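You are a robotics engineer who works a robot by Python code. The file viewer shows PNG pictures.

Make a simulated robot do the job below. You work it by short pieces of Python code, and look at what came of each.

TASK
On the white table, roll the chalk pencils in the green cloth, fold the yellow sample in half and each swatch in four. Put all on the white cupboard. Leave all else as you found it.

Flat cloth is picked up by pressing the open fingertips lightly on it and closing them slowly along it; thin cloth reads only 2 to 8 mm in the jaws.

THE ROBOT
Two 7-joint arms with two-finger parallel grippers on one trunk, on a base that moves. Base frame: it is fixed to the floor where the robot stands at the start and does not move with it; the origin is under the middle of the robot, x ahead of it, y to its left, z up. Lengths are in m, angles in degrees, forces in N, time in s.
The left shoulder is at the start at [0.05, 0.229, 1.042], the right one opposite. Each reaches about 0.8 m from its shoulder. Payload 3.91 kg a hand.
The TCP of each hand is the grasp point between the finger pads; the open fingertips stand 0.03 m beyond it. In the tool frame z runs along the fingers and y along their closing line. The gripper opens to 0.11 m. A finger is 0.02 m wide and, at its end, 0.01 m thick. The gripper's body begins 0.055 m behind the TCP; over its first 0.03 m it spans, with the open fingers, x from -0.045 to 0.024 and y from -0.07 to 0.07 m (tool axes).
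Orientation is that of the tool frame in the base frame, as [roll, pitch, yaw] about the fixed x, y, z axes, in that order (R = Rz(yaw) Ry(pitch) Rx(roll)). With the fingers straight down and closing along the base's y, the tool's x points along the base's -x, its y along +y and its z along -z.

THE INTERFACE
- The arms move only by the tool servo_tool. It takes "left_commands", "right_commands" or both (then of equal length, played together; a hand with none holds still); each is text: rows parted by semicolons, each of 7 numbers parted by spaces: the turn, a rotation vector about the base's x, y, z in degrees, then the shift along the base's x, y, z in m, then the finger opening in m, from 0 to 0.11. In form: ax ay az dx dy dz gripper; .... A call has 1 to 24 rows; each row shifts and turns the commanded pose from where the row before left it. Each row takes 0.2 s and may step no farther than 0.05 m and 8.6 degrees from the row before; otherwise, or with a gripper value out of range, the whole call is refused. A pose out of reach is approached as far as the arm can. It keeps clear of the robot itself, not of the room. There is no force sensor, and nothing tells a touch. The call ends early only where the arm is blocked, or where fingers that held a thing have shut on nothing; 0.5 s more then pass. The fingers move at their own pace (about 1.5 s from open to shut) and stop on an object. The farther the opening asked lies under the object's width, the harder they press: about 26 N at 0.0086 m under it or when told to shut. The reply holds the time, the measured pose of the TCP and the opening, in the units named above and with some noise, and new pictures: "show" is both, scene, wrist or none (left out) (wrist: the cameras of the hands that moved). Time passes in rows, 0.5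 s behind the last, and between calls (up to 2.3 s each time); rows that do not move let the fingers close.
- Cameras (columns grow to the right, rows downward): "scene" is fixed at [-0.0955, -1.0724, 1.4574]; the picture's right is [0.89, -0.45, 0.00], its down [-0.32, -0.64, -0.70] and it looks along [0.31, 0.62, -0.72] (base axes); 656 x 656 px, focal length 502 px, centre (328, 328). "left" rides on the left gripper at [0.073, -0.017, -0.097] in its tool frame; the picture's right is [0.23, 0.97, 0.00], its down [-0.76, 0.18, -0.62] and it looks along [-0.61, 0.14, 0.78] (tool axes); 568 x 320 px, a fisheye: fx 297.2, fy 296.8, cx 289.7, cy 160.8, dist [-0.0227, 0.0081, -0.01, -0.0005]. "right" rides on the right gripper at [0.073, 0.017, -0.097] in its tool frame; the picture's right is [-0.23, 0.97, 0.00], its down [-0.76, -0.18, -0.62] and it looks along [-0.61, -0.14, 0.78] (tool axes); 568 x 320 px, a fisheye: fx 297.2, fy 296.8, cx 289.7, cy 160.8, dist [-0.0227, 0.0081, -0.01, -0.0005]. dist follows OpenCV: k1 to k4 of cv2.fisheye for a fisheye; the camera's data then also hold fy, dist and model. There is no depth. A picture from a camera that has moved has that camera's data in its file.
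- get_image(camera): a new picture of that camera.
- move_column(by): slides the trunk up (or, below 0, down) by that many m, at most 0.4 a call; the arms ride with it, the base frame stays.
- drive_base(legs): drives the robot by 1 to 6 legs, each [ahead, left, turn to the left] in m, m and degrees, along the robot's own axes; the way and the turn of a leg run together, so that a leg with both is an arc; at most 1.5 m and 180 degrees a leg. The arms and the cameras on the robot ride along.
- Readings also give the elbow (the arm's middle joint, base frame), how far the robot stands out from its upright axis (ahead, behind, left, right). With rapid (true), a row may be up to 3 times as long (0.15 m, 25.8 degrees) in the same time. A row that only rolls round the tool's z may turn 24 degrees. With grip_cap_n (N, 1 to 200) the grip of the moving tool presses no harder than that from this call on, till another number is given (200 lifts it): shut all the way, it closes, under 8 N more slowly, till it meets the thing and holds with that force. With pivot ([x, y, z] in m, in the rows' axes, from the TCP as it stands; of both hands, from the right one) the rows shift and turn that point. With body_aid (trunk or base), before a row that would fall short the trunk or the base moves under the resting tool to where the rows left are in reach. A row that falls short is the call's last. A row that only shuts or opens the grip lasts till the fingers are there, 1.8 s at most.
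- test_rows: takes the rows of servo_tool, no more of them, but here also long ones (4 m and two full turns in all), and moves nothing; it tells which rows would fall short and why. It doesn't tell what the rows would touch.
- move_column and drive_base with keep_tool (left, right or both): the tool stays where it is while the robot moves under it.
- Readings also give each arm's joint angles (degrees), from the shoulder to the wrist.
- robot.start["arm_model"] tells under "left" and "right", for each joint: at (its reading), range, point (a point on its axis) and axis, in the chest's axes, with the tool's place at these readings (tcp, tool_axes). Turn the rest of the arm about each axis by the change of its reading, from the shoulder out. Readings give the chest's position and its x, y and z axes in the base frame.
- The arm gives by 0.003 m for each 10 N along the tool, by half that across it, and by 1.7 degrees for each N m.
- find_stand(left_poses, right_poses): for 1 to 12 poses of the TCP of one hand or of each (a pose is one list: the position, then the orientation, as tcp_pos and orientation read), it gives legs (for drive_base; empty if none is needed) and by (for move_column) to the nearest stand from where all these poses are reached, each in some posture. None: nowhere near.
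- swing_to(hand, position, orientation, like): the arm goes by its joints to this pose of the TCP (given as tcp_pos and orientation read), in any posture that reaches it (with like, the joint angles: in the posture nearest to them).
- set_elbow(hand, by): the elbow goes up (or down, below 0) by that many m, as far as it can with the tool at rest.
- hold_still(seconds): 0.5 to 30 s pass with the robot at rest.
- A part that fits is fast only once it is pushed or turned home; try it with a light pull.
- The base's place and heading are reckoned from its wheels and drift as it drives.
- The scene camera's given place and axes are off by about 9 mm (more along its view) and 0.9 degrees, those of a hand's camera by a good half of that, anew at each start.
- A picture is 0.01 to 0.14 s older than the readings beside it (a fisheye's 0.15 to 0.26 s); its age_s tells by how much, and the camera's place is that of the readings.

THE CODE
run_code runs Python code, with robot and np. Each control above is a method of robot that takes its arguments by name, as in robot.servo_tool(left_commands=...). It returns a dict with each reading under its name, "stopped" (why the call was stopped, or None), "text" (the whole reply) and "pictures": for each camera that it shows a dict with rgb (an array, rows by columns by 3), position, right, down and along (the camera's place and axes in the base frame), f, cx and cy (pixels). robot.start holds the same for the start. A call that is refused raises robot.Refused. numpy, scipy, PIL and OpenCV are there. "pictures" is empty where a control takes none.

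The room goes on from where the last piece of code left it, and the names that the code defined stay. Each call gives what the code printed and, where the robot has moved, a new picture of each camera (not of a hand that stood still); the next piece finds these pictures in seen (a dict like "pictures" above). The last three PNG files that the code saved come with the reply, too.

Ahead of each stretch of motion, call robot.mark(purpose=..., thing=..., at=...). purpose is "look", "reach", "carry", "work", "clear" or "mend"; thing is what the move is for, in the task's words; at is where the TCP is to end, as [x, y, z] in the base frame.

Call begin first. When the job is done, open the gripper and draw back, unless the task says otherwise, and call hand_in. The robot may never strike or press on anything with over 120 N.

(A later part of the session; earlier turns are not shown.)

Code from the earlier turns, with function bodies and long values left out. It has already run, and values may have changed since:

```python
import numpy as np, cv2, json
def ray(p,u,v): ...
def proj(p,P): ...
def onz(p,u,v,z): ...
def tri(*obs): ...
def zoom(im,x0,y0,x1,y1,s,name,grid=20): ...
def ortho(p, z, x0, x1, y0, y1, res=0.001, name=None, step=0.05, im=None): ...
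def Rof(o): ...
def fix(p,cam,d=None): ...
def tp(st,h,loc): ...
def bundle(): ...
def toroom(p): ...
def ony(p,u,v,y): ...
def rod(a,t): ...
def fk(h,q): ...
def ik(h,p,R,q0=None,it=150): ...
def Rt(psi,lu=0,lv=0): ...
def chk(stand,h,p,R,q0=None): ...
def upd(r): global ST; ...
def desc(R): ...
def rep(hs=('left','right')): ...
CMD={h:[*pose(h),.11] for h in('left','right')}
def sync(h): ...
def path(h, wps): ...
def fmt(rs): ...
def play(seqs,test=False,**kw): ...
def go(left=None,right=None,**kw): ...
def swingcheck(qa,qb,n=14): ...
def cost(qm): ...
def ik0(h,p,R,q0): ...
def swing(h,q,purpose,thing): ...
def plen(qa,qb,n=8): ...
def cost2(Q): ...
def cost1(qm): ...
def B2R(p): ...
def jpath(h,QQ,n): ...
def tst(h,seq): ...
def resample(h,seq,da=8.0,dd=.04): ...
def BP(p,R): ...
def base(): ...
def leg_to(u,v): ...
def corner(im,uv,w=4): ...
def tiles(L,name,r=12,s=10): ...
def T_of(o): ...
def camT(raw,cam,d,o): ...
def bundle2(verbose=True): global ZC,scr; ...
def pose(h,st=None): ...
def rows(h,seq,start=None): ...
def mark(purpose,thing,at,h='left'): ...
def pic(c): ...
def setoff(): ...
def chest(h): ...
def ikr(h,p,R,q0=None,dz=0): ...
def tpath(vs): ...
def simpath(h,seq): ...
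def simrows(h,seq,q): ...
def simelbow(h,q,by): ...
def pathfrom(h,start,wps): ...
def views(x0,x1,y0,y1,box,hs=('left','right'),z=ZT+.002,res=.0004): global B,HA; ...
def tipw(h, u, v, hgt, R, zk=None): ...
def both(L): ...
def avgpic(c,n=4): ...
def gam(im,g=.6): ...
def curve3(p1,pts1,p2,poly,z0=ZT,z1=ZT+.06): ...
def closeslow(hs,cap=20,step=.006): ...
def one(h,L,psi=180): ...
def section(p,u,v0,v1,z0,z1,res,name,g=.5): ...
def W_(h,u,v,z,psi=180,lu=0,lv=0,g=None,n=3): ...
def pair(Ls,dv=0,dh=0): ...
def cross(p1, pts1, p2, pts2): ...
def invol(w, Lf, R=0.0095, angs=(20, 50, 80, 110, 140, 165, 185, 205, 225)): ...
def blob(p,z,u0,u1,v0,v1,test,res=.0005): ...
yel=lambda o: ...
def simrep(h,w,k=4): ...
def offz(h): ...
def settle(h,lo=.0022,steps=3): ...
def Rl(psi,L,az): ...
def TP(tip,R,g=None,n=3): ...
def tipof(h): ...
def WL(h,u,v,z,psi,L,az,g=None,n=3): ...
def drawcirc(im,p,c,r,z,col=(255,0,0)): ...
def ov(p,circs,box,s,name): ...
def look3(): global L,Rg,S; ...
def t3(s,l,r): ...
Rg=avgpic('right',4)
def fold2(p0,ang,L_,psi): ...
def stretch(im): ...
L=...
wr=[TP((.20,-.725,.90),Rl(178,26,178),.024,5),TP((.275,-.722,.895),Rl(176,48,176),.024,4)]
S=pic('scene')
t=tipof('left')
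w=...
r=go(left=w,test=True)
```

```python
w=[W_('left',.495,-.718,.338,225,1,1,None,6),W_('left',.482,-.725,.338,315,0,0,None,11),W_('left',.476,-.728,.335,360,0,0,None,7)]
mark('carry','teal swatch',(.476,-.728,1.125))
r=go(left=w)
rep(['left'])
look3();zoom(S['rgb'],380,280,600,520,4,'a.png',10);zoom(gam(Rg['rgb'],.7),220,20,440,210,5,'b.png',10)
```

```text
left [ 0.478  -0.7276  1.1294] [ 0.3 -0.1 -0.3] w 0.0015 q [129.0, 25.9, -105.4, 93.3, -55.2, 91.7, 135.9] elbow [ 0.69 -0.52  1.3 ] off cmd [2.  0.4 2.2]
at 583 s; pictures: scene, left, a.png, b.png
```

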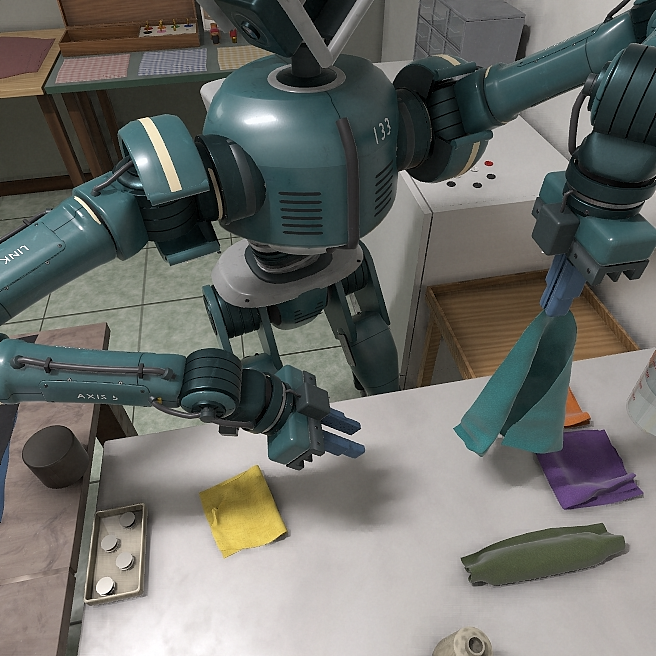

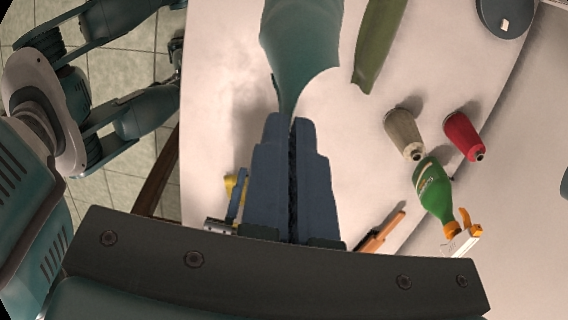

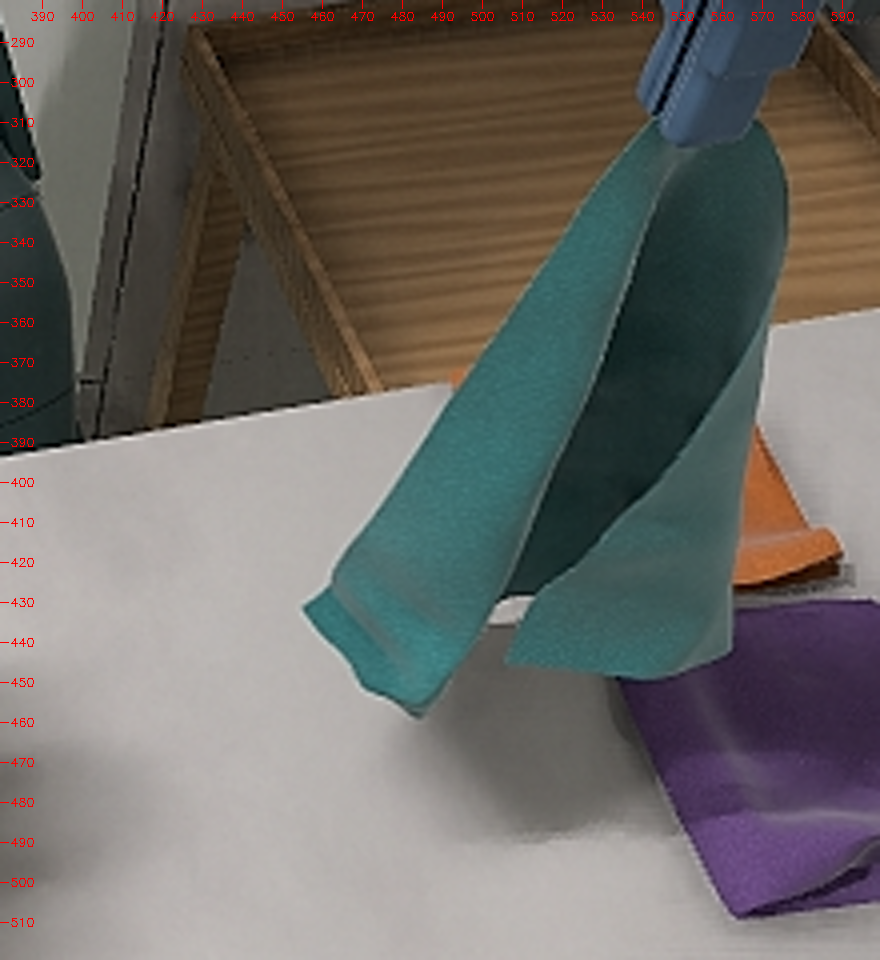

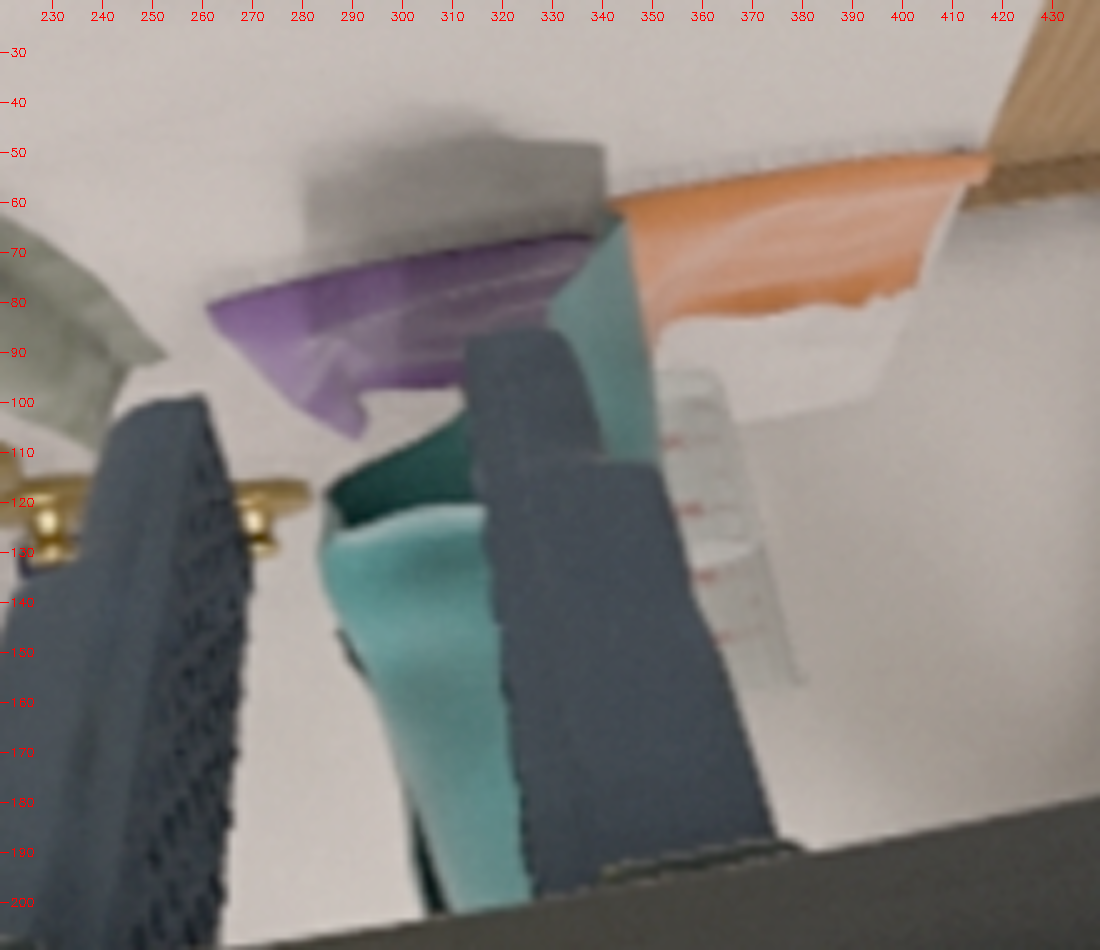

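```python
S=avgpic('scene',4);Rg=avgpic('right',6);L=avgpic('left',4)
t=tipof('left');print(t)
def onlen(p,x,y,Ls):
    from scipy.optimize import brentq
    return onz(p,x,y,brentq(lambda z:np.linalg.norm(onz(p,x,y,z)-t)-Ls,.78,.98))
for nm,(x,y) in dict(DA=(455.5,431),DC=(506,445),fold=(484,458),b1=(470,451)).items():
    for Ls in(.228,.236,.244,.255):
        q=onlen(S,x,y,Ls);print(nm,Ls,q,proj(Rg,q[None]),proj(L,q[None]))
print(tri((S,484,458),(Rg,285,119)),tri((S,506,445),(Rg,287,146)))
zoom(S['rgb'],440,390,580,480,8,'a.png',10);zoom(gam(Rg['rgb'],.6),270,100,340,200,10,'b.png',10)
```

```text
[ 0.4781 -0.7275  1.0994]
DA 0.228 [ 0.4132 -0.7316  0.8808] [[312.5004 127.0962]] [[281.5412  80.2981]]
DA 0.236 [ 0.4169 -0.7263  0.8714] [[316.6321 117.226 ]] [[278.3708  74.1002]]
DA 0.244 [ 0.4205 -0.7213  0.8623] [[320.4926 107.9861]] [[275.4063  68.3276]]
DA 0.255 [ 0.4253 -0.7145  0.8502] [[325.4166  96.1763]] [[271.6152  60.9776]]
DC 0.228 [ 0.4741 -0.7614  0.8739] [[294.514  133.4463]] [[317.1485  39.1698]]
DC 0.236 [ 0.4784 -0.757   0.8652] [[297.5912 126.0527]] [[314.052   33.4307]]
DC 0.244 [ 0.4825 -0.7528  0.8567] [[300.5137 119.0383]] [[311.1214  28.053 ]]
DC 0.255 [ 0.4881 -0.747   0.8453] [[304.3083 109.9418]] [[307.3289  21.1702]]
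fold 0.228 [ 0.4346 -0.7772  0.8811] [[273.3606 138.631 ]] [[321.506   73.1274]]
fold 0.236 [ 0.439  -0.7723  0.871 ] [[277.3325 128.9264]] [[318.0149  66.3091]]
fold 0.244 [ 0.4432 -0.7676  0.8612] [[281.053 119.886]] [[314.7642  60.023 ]]
fold 0.255 [ 0.4487 -0.7614  0.8483] [[285.8201 108.3716]] [[310.6202  52.0956]]
b1 0.228 [ 0.4205 -0.7645  0.8819] [[281.6241 135.5318]] [[308.6406  81.1247]]
b1 0.236 [ 0.4246 -0.7594  0.8717] [[285.86   125.2656]] [[305.1823  74.3403]]
b1 0.244 [ 0.4286 -0.7545  0.862 ] [[289.816  115.7177]] [[301.9678  68.0827]]
b1 0.255 [ 0.4338 -0.748   0.8491] [[294.8674 103.5824]] [[297.8775  60.187 ]]
(array([ 0.4447, -0.7651,  0.8598]), [0.0018029071270629397, 0.001802907127062963]) (array([ 0.4663, -0.77  ,  0.8885]), [0.0012191966970098555, 0.0012191966970099644])
at 585 s; pictures: a.png, b.png
```

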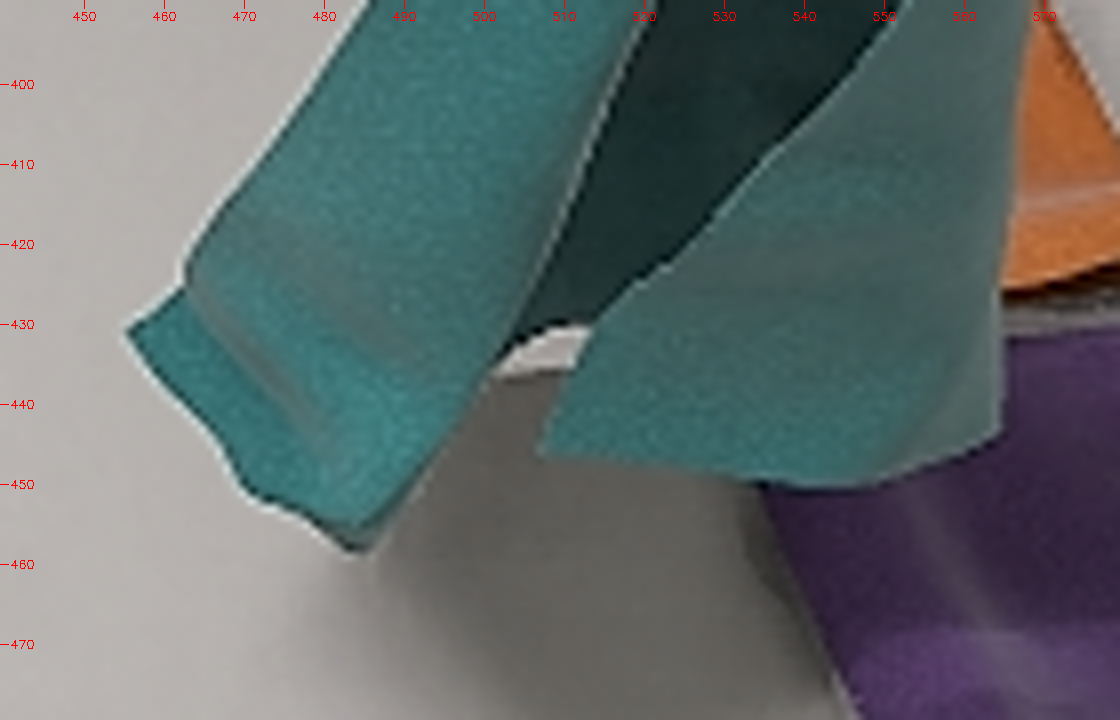

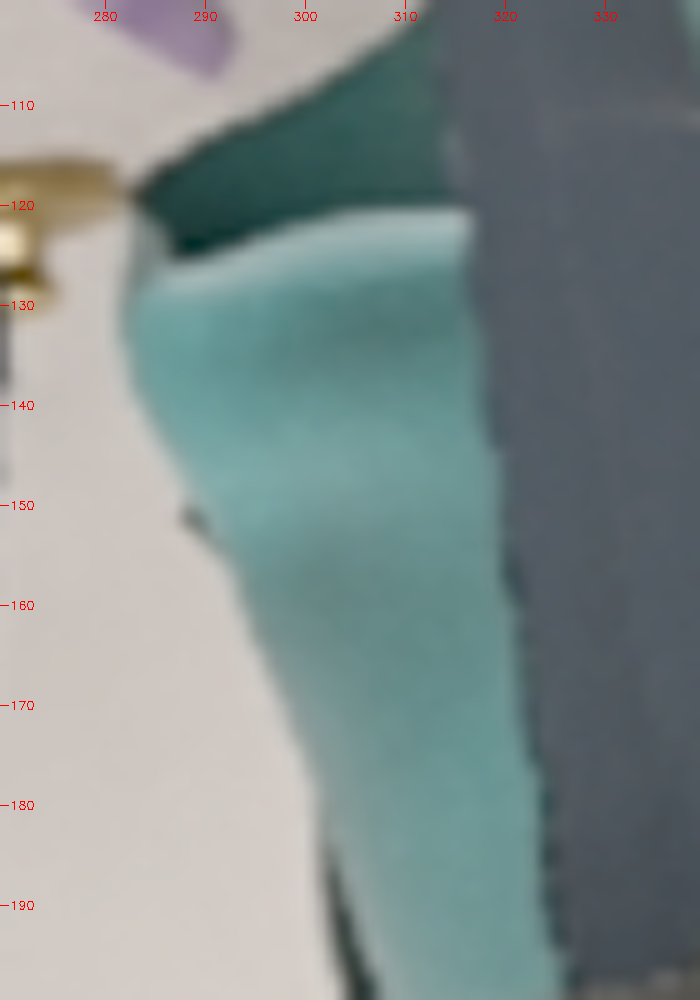

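```python
Cn=np.array([.417,-.727,.874])
for az in(135,126):
    Rr2=Rl(az,58,az);dh=-np.array([np.cos(np.radians(az)),np.sin(np.radians(az)),0])
    fin=Cn+.017*dh
    pre=Cn-.028*dh+np.array([0,0,.004])
    wr=[TP((.335,-.705,.888),Rl((176+az)/2,54,(176+az)/2),.030,4),TP(pre,Rr2,.034,4)]
    print(az,pre);simrep('right',wr+[TP(fin,Rr2,None,3)],2);r=go(right=wr+[TP(fin,Rr2,None,3)],test=True)
```

```text
135 [ 0.3972 -0.7072  0.878 ]
right [  80.   72. -102.  139.   64.  -30.   11.] 0.0 [-0.17 -0.66  1.1 ]
right [ 68.  63. -94. 143.  29. -41.  47.] 0.0 [-0.14 -0.68  1.06]
right [ 59.  50. -91. 143.  12. -59.  63.] 0.0 [-0.09 -0.7   1.01]
right [ 54.  36. -90. 139.   2. -76.  71.] 0.0 [-0.03 -0.71  0.97]
right [ 53.  28. -89. 133.  -1. -82.  73.] 0.0 [ 0.01 -0.72  0.95]
right [ 55.  27. -88. 128.   2. -78.  72.] 0.0 [ 0.02 -0.72  0.96]
right [ 55.  27. -88. 128.   2. -78.  72.] 0.0 [ 0.02 -0.72  0.96]
every row is in reach
126 [ 0.4005 -0.7043  0.878 ]
right [  80.   72. -101.  139.   61.  -30.   14.] 0.0 [-0.17 -0.66  1.1 ]
right [ 66.  62. -93. 144.  24. -46.  52.] 0.005 [-0.14 -0.68  1.06]
right [ 58.  46. -91. 144.   8. -68.  68.] 0.0012 [-0.07 -0.71  1.  ]
right [ 53.  29. -91. 138.  -2. -88.  76.] 0.0 [ 0.01 -0.71  0.95]
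right [ 52.  21. -90. 131.  -5. -94.  78.] 0.0 [ 0.05 -0.71  0.94]
right [ 53.  21. -88. 126.  -2. -89.  77.] 0.0 [ 0.05 -0.72  0.95]
right [ 53.  21. -88. 126.  -2. -89.  77.] 0.0 [ 0.05 -0.72  0.95]
right hand would fall short: row 4 (row 4: joint 4 at its end (1 is at the shoulder); short by 0.02 m and 7.0 degrees; another posture of the arm reaches the last pose; with body_aid the robot looks for a place from which the rows are in reach)
at 585 s; pictures: scene
```

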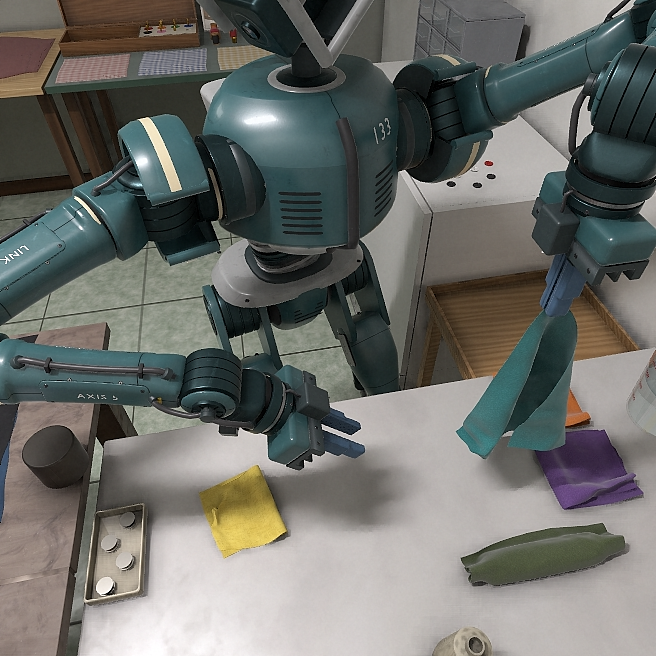

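```python
def sweep(h,u,psi,vend=-.805):
    return [W_(h,u,v,z,psi,0,lv,None,n) for v,z,lv,n in[(-.572,.262,-10,4),(-.556,.205,-12,3),(-.62,.135,-14,4),(-.72,.085,-15,4),(vend,.062,-15,4)]]
def full_r(Cn,az):
    Rr2=Rl(az,58,az);dh=-np.array([np.cos(np.radians(az)),np.sin(np.radians(az)),0])
    fin=Cn+.017*dh;pre=Cn-.028*dh+np.array([0,0,.004])
    a=[TP((.35,-.735,.886),Rl((176+az)/2+4,54,(176+az)/2+4),.030,4),TP(pre,Rr2,.034,4),TP(fin,Rr2,None,3)]
    b=[TP((.37,-.735,.94),Rl((az+180)/2,32,(az+180)/2),None,5),TP((.298,-.665,1.03),Rt(180,0,0),None,6)]
    c=[W_('right',.296,-.765,.078,181,0,-6,None,4),W_('right',.292,-.722,.08,182,0,6,None,4),W_('right',.288,-.680,.058,184,0,17,None,4),W_('right',.286,-.625,.02,185,0,27,None,4)]
    return a+b+sweep('right',.298,180)+c
for Cn_,az in((np.array([.417,-.727,.874]),135),(np.array([.44,-.761,.874]),150)):
    print(az);simrep('right',full_r(Cn_,az),4)
wl=[W_('left',.495,-.735,.338,385,0,0,None,8),W_('left',.526,-.665,.265,360,0,0,None,14)]+sweep('left',.526,360)+[W_('left',.524,-.755,.08,350,0,-6,None,4),W_('left',.520,-.70,.08,340,0,4,None,4),W_('left',.517,-.652,.058,330,0,12,None,4),W_('left',.515,-.60,.02,320,0,20,None,4)]
simrep('left',wl,4)
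```

```text
135
right [  81.   71. -102.  137.   67.  -29.    8.] 0.0 [-0.17 -0.66  1.1 ]
right [ 62.  50. -89. 137.  19. -51.  57.] 0.0 [-0.09 -0.71  1.02]
right [ 52.  28. -88. 133.  -2. -82.  72.] 0.0 [ 0.01 -0.71  0.95]
right [ 62.  31. -83. 130.  25. -75.  60.] 0.0 [ 0.   -0.74  1.  ]
right [ 80.  38. -74. 127.  74. -81.  34.] 0.0 [-0.02 -0.76  1.09]
right [  95.   31.  -70.  123.  103. -102.   25.] 0.0 [ 0.01 -0.77  1.15]
right [  95.   23.  -69.  128.  115. -100.   37.] 0.0 [ 0.05 -0.77  1.16]
right [ 88.  23. -76. 134. 107. -93.  40.] 0.0 [ 0.06 -0.77  1.12]
right [ 79.  31. -83. 126.  96. -91.  22.] 0.0 [ 0.01 -0.76  1.07]
right [ 76.  33. -85. 106.  93. -90.   0.] 0.0 [-0.   -0.76  1.06]
right [ 75.  30. -86.  87.  92. -91. -16.] 0.0 [ 0.02 -0.76  1.06]
right [ 77.  34. -87. 105.  85. -89.  -3.] 0.0 [-0.   -0.76  1.07]
right [ 78.  34. -91. 121.  72. -90.  13.] 0.0 [-0.   -0.76  1.07]
right [  76.   28. -100.  132.   56.  -96.   28.] 0.0 [ 0.03 -0.76  1.05]
right [  69.   16. -112.  134.   39. -107.   44.] 0.0 [ 0.09 -0.75  1.01]
right [  69.   16. -112.  134.   39. -107.   44.] 0.0 [ 0.09 -0.75  1.01]
150
right [  81.   71. -102.  136.   72.  -29.    2.] 0.0 [-0.17 -0.66  1.1 ]
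right [ 66.  53. -91. 133.  31. -39.  43.] 0.0 [-0.1  -0.71  1.04]
right [ 57.  35. -85. 126.  13. -56.  59.] 0.0 [-0.02 -0.72  0.98]
right [ 70.  35. -87. 122.  38. -57.  48.] 0.0 [-0.01 -0.75  1.03]
right [ 89.  40. -83. 127.  81. -72.  28.] 0.0 [-0.04 -0.76  1.12]
right [103.  33. -79. 123. 107. -94.  22.] 0.0 [-0.   -0.76  1.19]
right [104.  26. -77. 128. 119. -92.  33.] 0.0 [ 0.04 -0.76  1.2 ]
right [ 97.  24. -84. 134. 111. -85.  37.] 0.0 [ 0.05 -0.77  1.16]
right [ 89.  31. -92. 126. 100. -83.  21.] 0.0 [ 0.01 -0.77  1.12]
right [ 84.  33. -95. 106.  98. -83.  -1.] 0.0 [ 0.   -0.76  1.09]
right [ 82.  30. -95.  87.  98. -85. -17.] 0.0 [ 0.02 -0.77  1.09]
right [ 86.  33. -97. 105.  90. -82.  -3.] 0.0 [ 0.   -0.76  1.1 ]
right [  88.   33. -101.  121.   76.  -82.   16.] 0.0 [ 0.   -0.77  1.11]
right [  85.   26. -108.  132.   59.  -88.   33.] 0.0 [ 0.04 -0.77  1.1 ]
right [  77.   12. -119.  134.   44. -101.   52.] 0.0 [ 0.11 -0.76  1.05]
right [  77.   12. -119.  134.   44. -101.   52.] 0.0 [ 0.11 -0.76  1.05]
left [ 129.   26. -106.   94.  -55.   91.  139.] 0.0 [ 0.68 -0.51  1.3 ]
left [ 130.   26. -108.   92.  -54.   90.  149.] 0.0 [ 0.68 -0.5   1.31]
left [ 131.   27. -110.   92.  -54.   90.  154.] 0.0 [ 0.68 -0.5   1.31]
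left [ 130.   30. -110.   96.  -56.   89.  148.] 0.0 [ 0.7  -0.49  1.3 ]
left [ 128.   35. -111.  104.  -60.   86.  144.] 0.0 [ 0.72 -0.48  1.28]
left [ 128.   40. -111.  113.  -62.   84.  140.] 0.0 [ 0.74 -0.46  1.27]
left [ 131.   47. -111.  125.  -56.   88.  143.] 0.0 [ 0.76 -0.43  1.27]
left [ 126.   49. -116.  132.  -61.   83.  147.] 0.0 [ 0.77 -0.43  1.24]
left [ 114.   39. -121.  118.  -68.   77.  141.] 0.0 [ 0.74 -0.5   1.22]
left [ 103.   26. -120.   91.  -67.   77.  129.] 0.0 [ 0.7  -0.56  1.18]
left [  95.   13. -118.   62.  -65.   82.  116.] 0.0 [ 0.64 -0.6   1.14]
left [ 103.   25. -120.   91.  -74.   71.  121.] 0.0 [ 0.7  -0.56  1.18]
left [ 108.   35. -124.  114.  -89.   61.  128.] 0.0 [ 0.73 -0.52  1.2 ]
left [ 108.   40. -130.  130. -111.   57.  137.] 0.0 [ 0.75 -0.5   1.19]
left [ 100.   44. -138.  141. -143.   60.  146.] 0.0 [ 0.77 -0.48  1.15]
left [ 100.   44. -138.  141. -143.   60.  146.] 0.0 [ 0.77 -0.48  1.15]
at 585 s; pictures: none, as the robot has not moved
```

```python
az=146;Rr2=Rl(az,58,az);dh=-np.array([np.cos(np.radians(az)),np.sin(np.radians(az)),0])
Cn=np.array([.441,-.761,.877]);pre=Cn-.04*dh+np.array([0,0,.004])
wr=[TP((.35,-.735,.888),Rl(164,54,164),.030,5),TP(pre,Rr2,.034,5)]
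wl=[W_('left',.494,-.735,.338,385,0,0,None,10)]
r=go(left=wl,right=wr,test=True)
if 'every row' in r['text']:
    mark('reach','teal swatch',pre-.03*Rr2[:,2],'right')
    r=go(left=wl,right=wr)
    rep()
    look3();zoom(S['rgb'],420,380,600,520,6,'a.png',10);zoom(gam(Rg['rgb'],.7),200,30,400,210,5,'b.png',10)
```

```text
every row is in reach
left [ 0.4965 -0.7348  1.1317] [25.1  0.1 -0.3] w 0.0015 q [131.2, 26.5, -109.8, 91.4, -53.6, 90.6, 156.2] elbow [ 0.69 -0.51  1.31] off cmd [2.5 0.2 1.5]
right [ 0.3869 -0.7262  0.896 ] [145.9 -52.8  41.8] w 0.0338 q [54.9, 37.7, -84.8, 131.8, 8.9, -62.6, 63.0] elbow [-0.03 -0.73  0.98] off cmd [ 0.2 -1.8 -0.9]
at 588 s; pictures: scene, right, left, a.png, b.png
```

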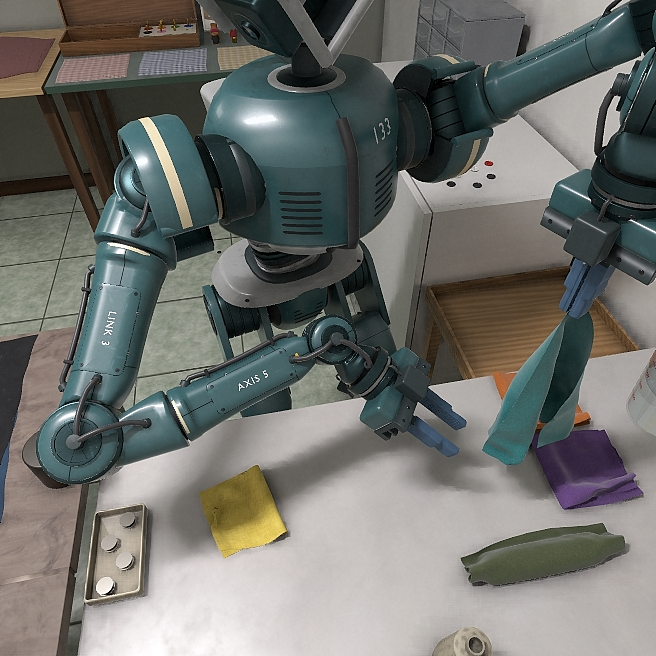

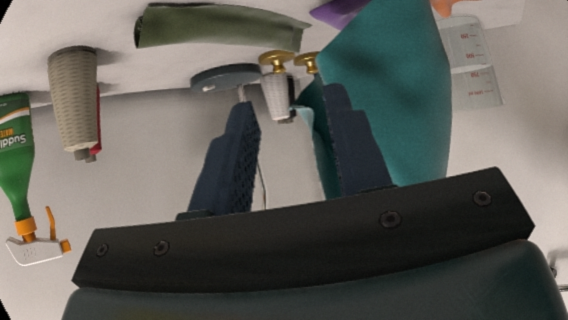

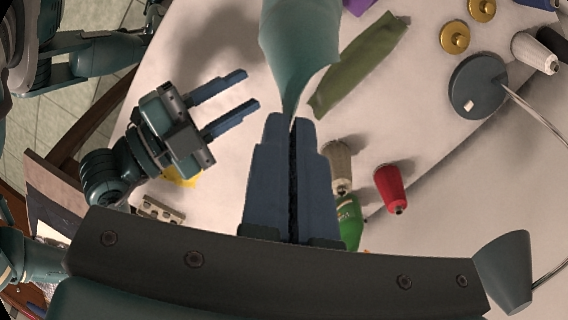

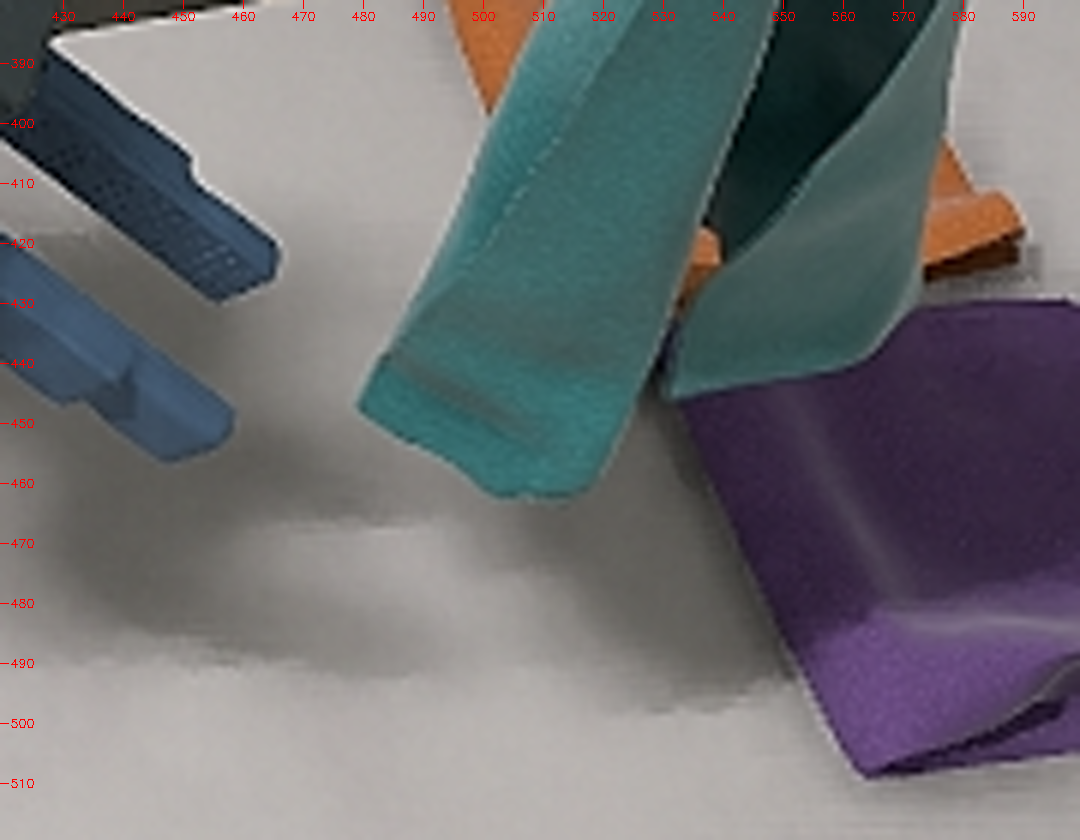

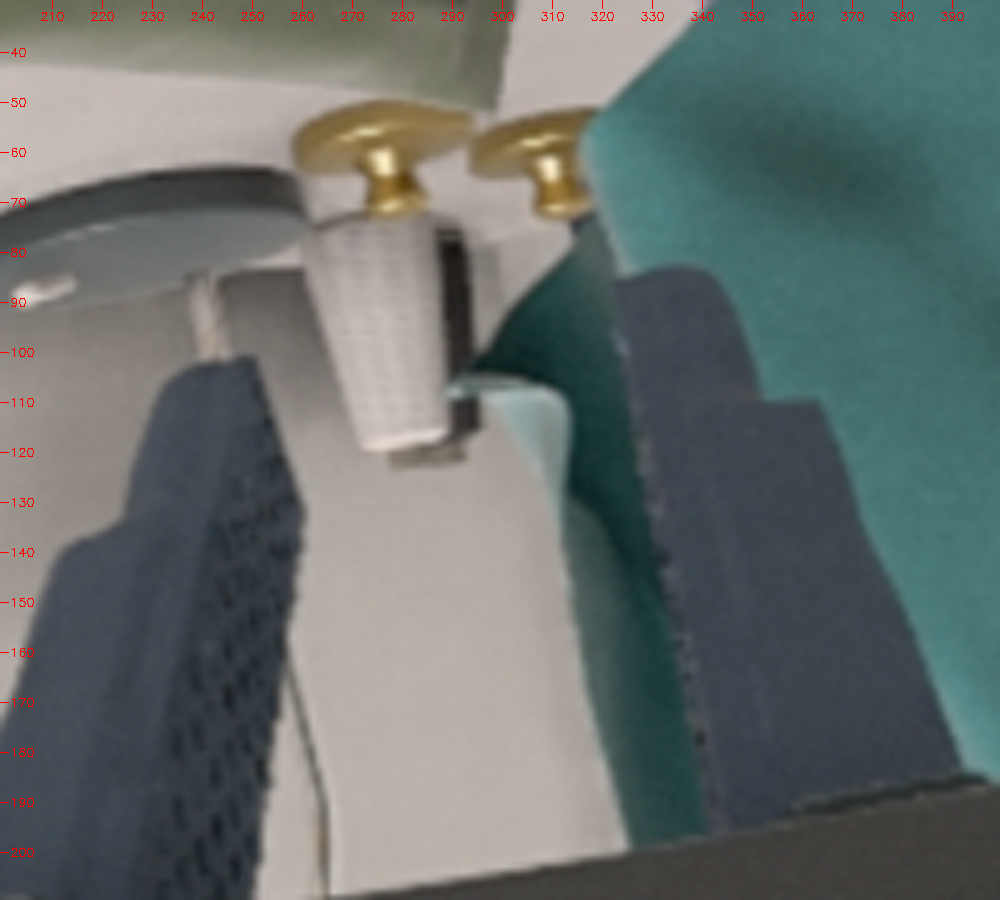

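```python
upd(robot.hold_still(seconds=2))
S=avgpic('scene',3);Rg=avgpic('right',4);L=avgpic('left',2)
zoom(S['rgb'],440,410,540,480,11,'a.png',5);zoom(gam(Rg['rgb'],.6),270,80,350,160,12,'b.png',5)
p,R=pose('right')
for y in(-.017,.017):
    for x in(-.01,.01): print(x,y,proj(S,(p+R@np.array([x,y,.03]))[None]),proj(Rg,(p+R@np.array([x,y,.03]))[None]))
```

```text
-0.01 -0.017 [[456.0987 446.0511]] [[262.8558 134.1826]]
0.01 -0.017 [[446.0001 449.9062]] [[251.6617 101.2071]]
-0.01 0.017 [[461.9663 425.3755]] [[327.58   121.9001]]
0.01 0.017 [[452.0517 429.5677]] [[320.8596  86.9869]]
at 591 s; pictures: scene, a.png, b.png
```

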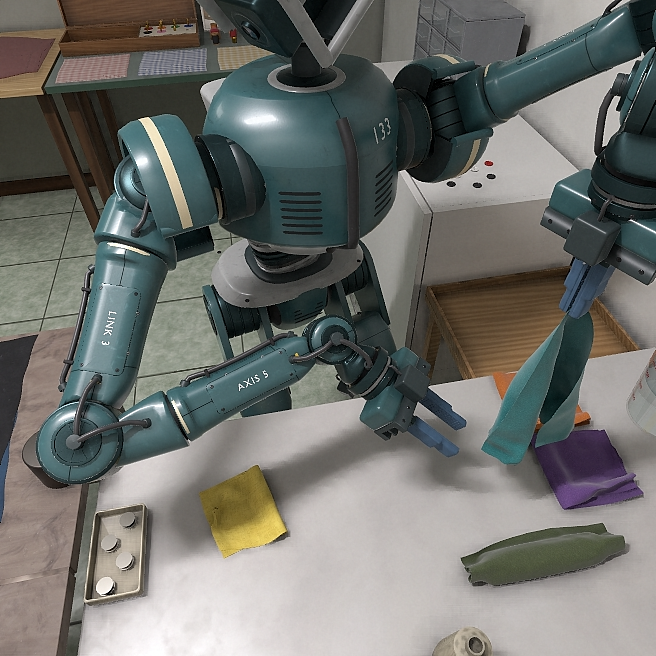

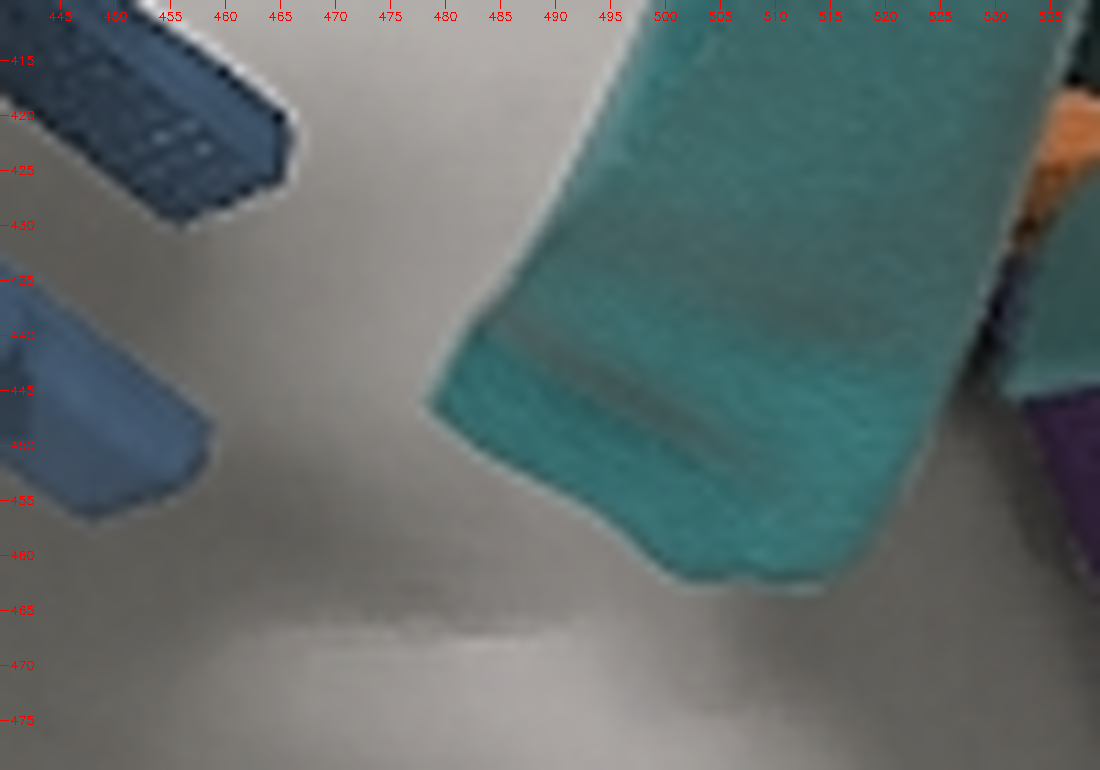

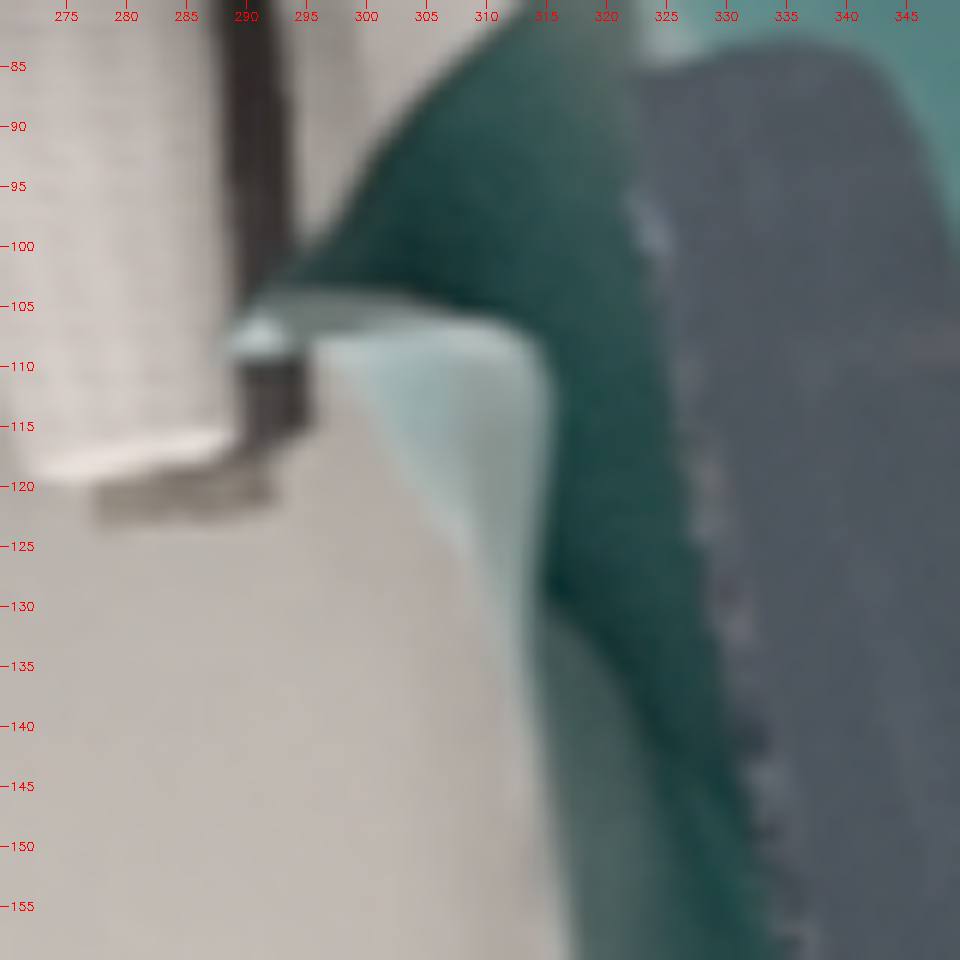

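```python
t=tipof('right')
for nm,s,r_ in[('corner',(478.5,446.5),(290,108)),('corner',(478.5,446.5),(296,107.5)),('kink',(484,437.5),(314,109)),('up',(491,427),(313,133)),('b1',(501,462),(289,108)),('b2',(514,463),(296,101))]:
    q,e=tri((S,s[0]-3.2,s[1]-.5),(Rg,*r_));print(nm,q,np.round(e,4),R.T@(q-t))
print(t,R)
```

```text
corner [ 0.4307 -0.758   0.8775] [0.0016 0.0016] [-0.013  -0.0018  0.0258]
corner [ 0.4322 -0.7564  0.877 ] [0. 0.] [-0.0127  0.0004  0.0263]
kink [ 0.4416 -0.7487  0.8808] [0.0018 0.0018] [-0.0178  0.0121  0.0273]
up [ 0.4452 -0.7501  0.8981] [0.0072 0.0072] [-0.0345  0.0129  0.0212]
b1 [ 0.4539 -0.7813  0.874 ] [0.0008 0.0008] [-0.0271 -0.0081  0.055 ]
b2 [ 0.4705 -0.7855  0.8697] [0.0009 0.0009] [-0.0321 -0.0022  0.0709]
[ 0.4079 -0.7405  0.8802] [[-0.4403  0.5598  0.702 ]
 [ 0.2975  0.8287 -0.4742]
 [-0.8471  0.     -0.5314]]
at 591 s; pictures: none, as the robot has not moved
```

```python
fin=np.array([.4416,-.7487,.873])+.018*dh-.006*Rr2[:,1]+np.array([0,.0018,.001])
mark('reach','teal swatch',fin-.03*Rr2[:,2],'right')
r=go(right=[TP(fin,Rr2,None,4)])
rep(['right'])
S=avgpic('scene',2);Rg=avgpic('right',3)
zoom(S['rgb'],440,390,550,480,10,'a.png',5);zoom(gam(Rg['rgb'],.6),220,50,370,200,7,'b.png',10)
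```

```text
right [ 0.432  -0.7491  0.8892] [146.  -52.9  41.7] w 0.0338 q [56.4, 29.8, -83.8, 121.5, 11.3, -60.5, 61.2] elbow [ 0.01 -0.74  0.97] off cmd [-0.1 -1.4 -0.7]
at 592 s; pictures: scene, right, a.png, b.png
```

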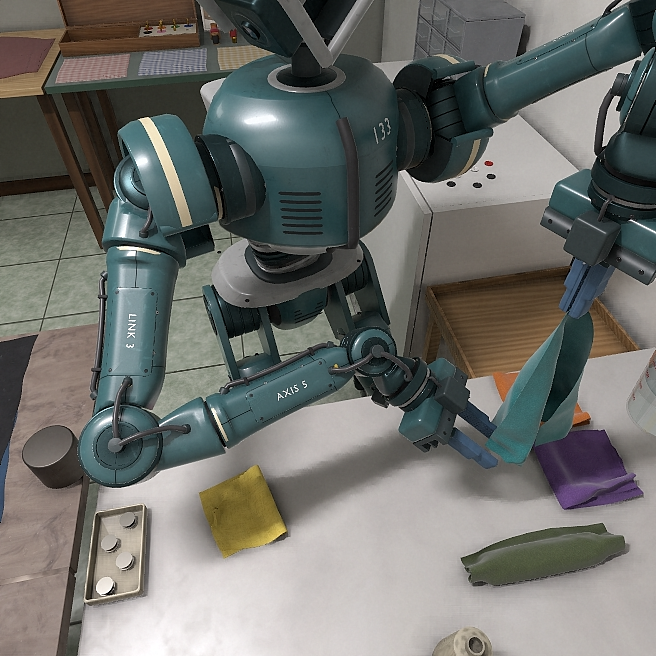

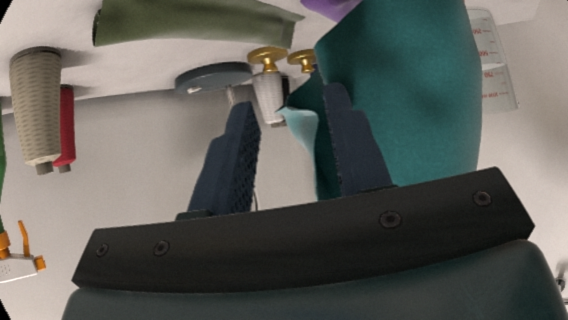

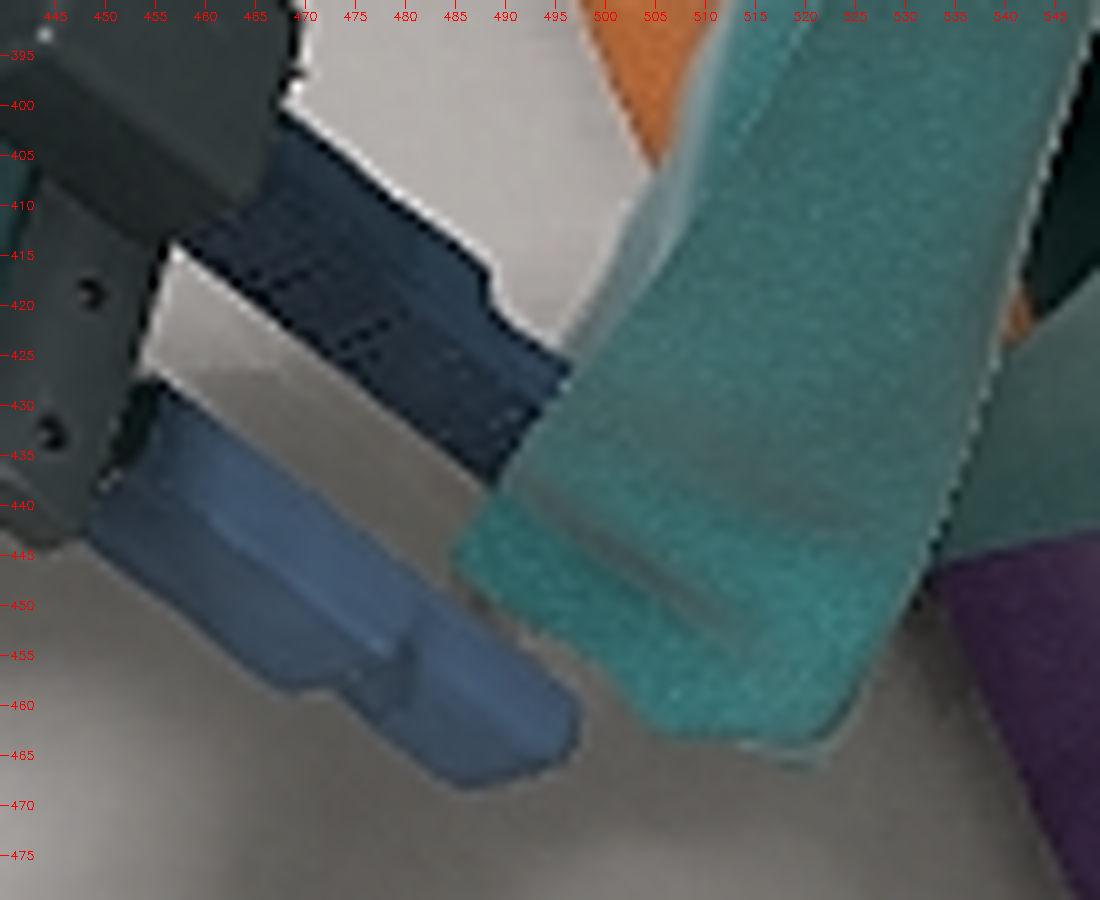

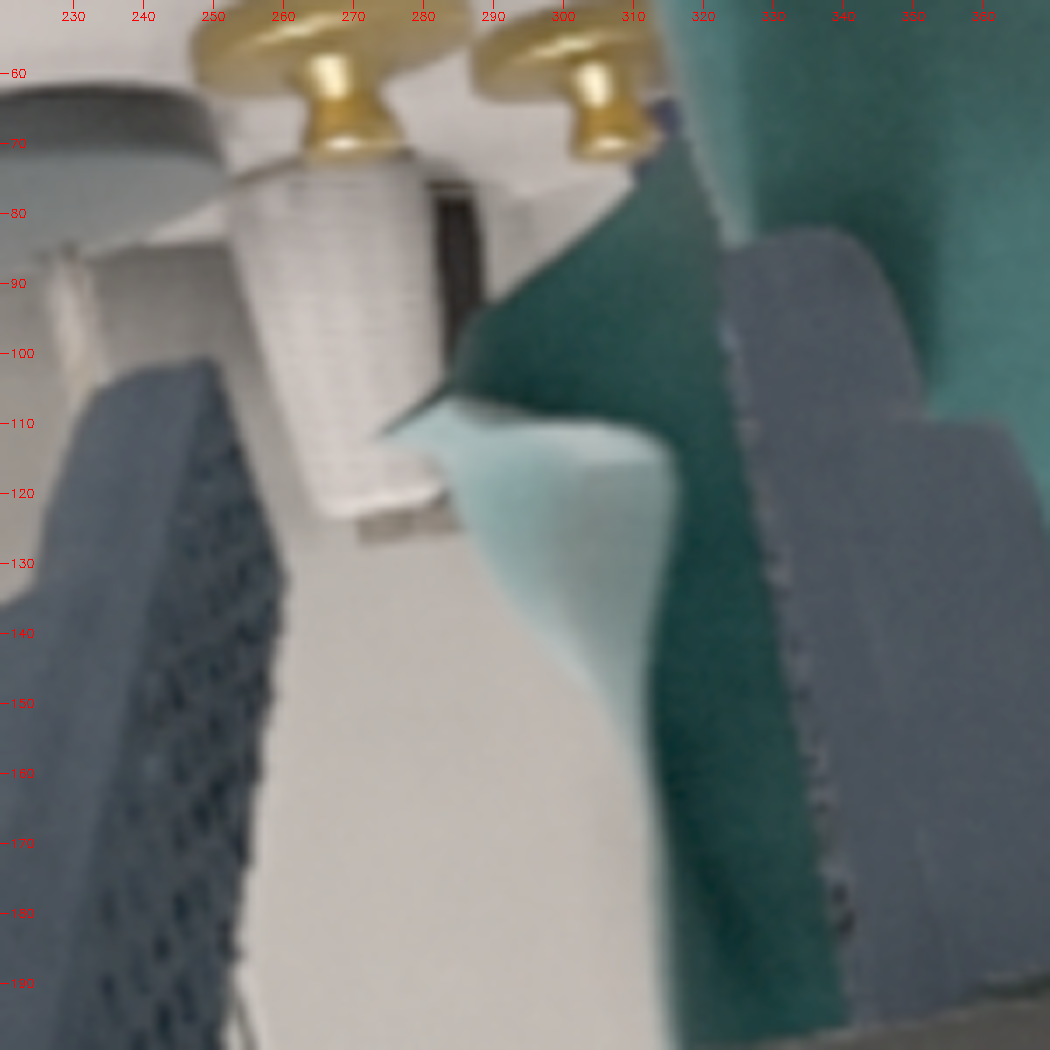

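```python
t=tipof('right');p,R=pose('right')
for nm,s,r_ in[('corner',(484.5,444.5),(288,111)),('corner',(484.5,444.5),(294,111)),('kink',(490,437),(315,114)),('b1',(505,463),(274,111))]:
    q,e=tri((S,s[0]-3.2,s[1]-.5),(Rg,*r_));print(nm,q,np.round(e,4),R.T@(q-t))
for i in range(3):
    S2=pic('scene');print(np.abs(S2['rgb'][400:480,480:560].astype(float)-S['rgb'][400:480,480:560]).mean())
zoom(S2['rgb'],440,390,550,480,10,'a.png',5)
```

```text
corner [ 0.4417 -0.7544  0.8743] [0.0007 0.0007] [ 0.0068  0.0011 -0.0128]
corner [ 0.4428 -0.7532  0.8741] [0.0005 0.0005] [ 0.0068  0.0027 -0.0125]
kink [ 0.4517 -0.7472  0.8779] [0.0009 0.0009] [ 0.0014  0.0127 -0.011 ]
b1 [ 0.4601 -0.782   0.8702] [0.0008 0.0008] [-0.0061 -0.0115  0.0154]
5.874583333333334
5.881197916666666
5.91109375
at 592 s; pictures: a.png
```

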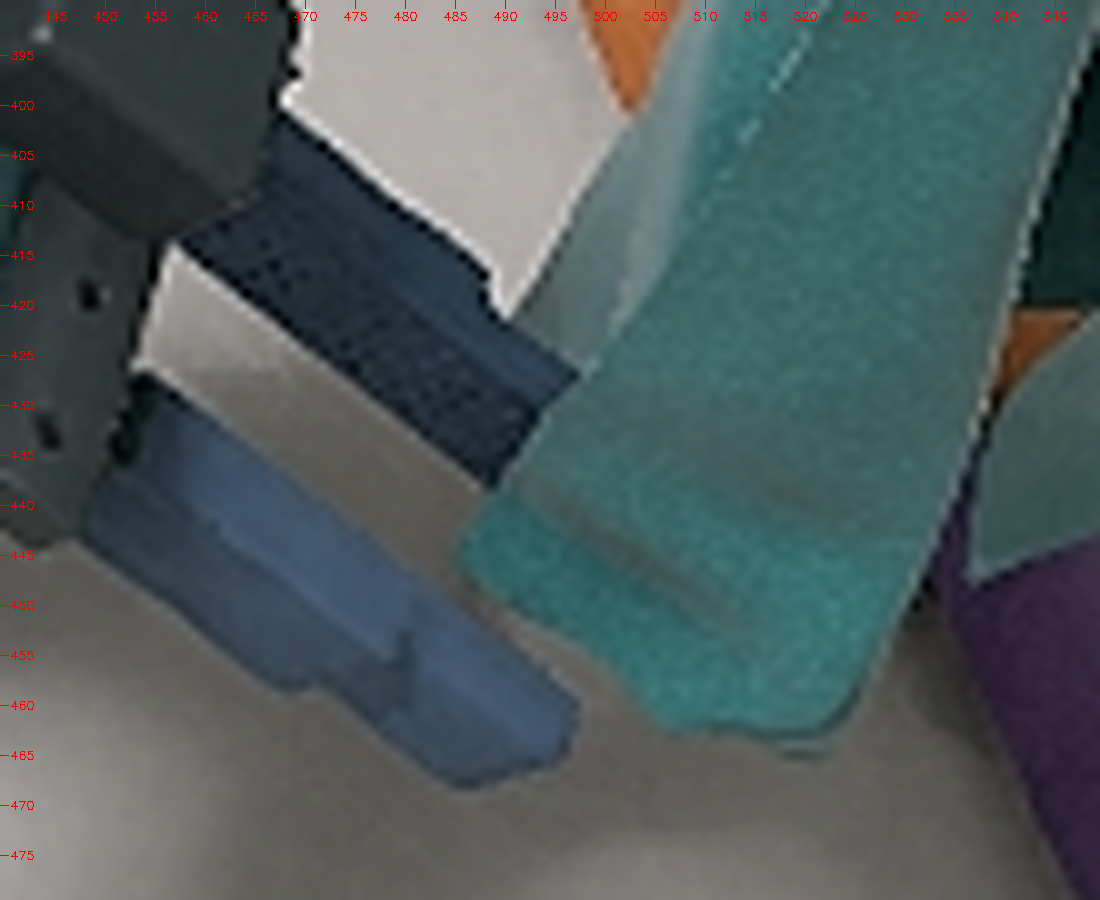

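```python
c0=CMD['right'][0].copy();dd=.003*dh+np.array([0,0,-.002])+.002*Rr2[:,1]
seq=[(c0+dd*k,Rr2,g) for k,g in[(.25,.028),(.5,.022),(.8,.016),(1,.012),(1,0)]]
r=play({'right':seq},grip_cap_n=20)
rep(['right'])
S=avgpic('scene',2);Rg=avgpic('right',3)
zoom(S['rgb'],440,390,550,480,10,'a.png',5);zoom(gam(Rg['rgb'],.6),220,50,370,200,7,'b.png',10)
```

```text
right [ 0.4357 -0.7498  0.8865] [146.  -52.8  41.8] w 0.0015 q [56.1, 29.1, -83.9, 120.7, 10.8, -60.4, 61.2] elbow [ 0.02 -0.74  0.97] off cmd [ 0.  -2.1 -1.4]
at 595 s; pictures: scene, right, a.png, b.png
```

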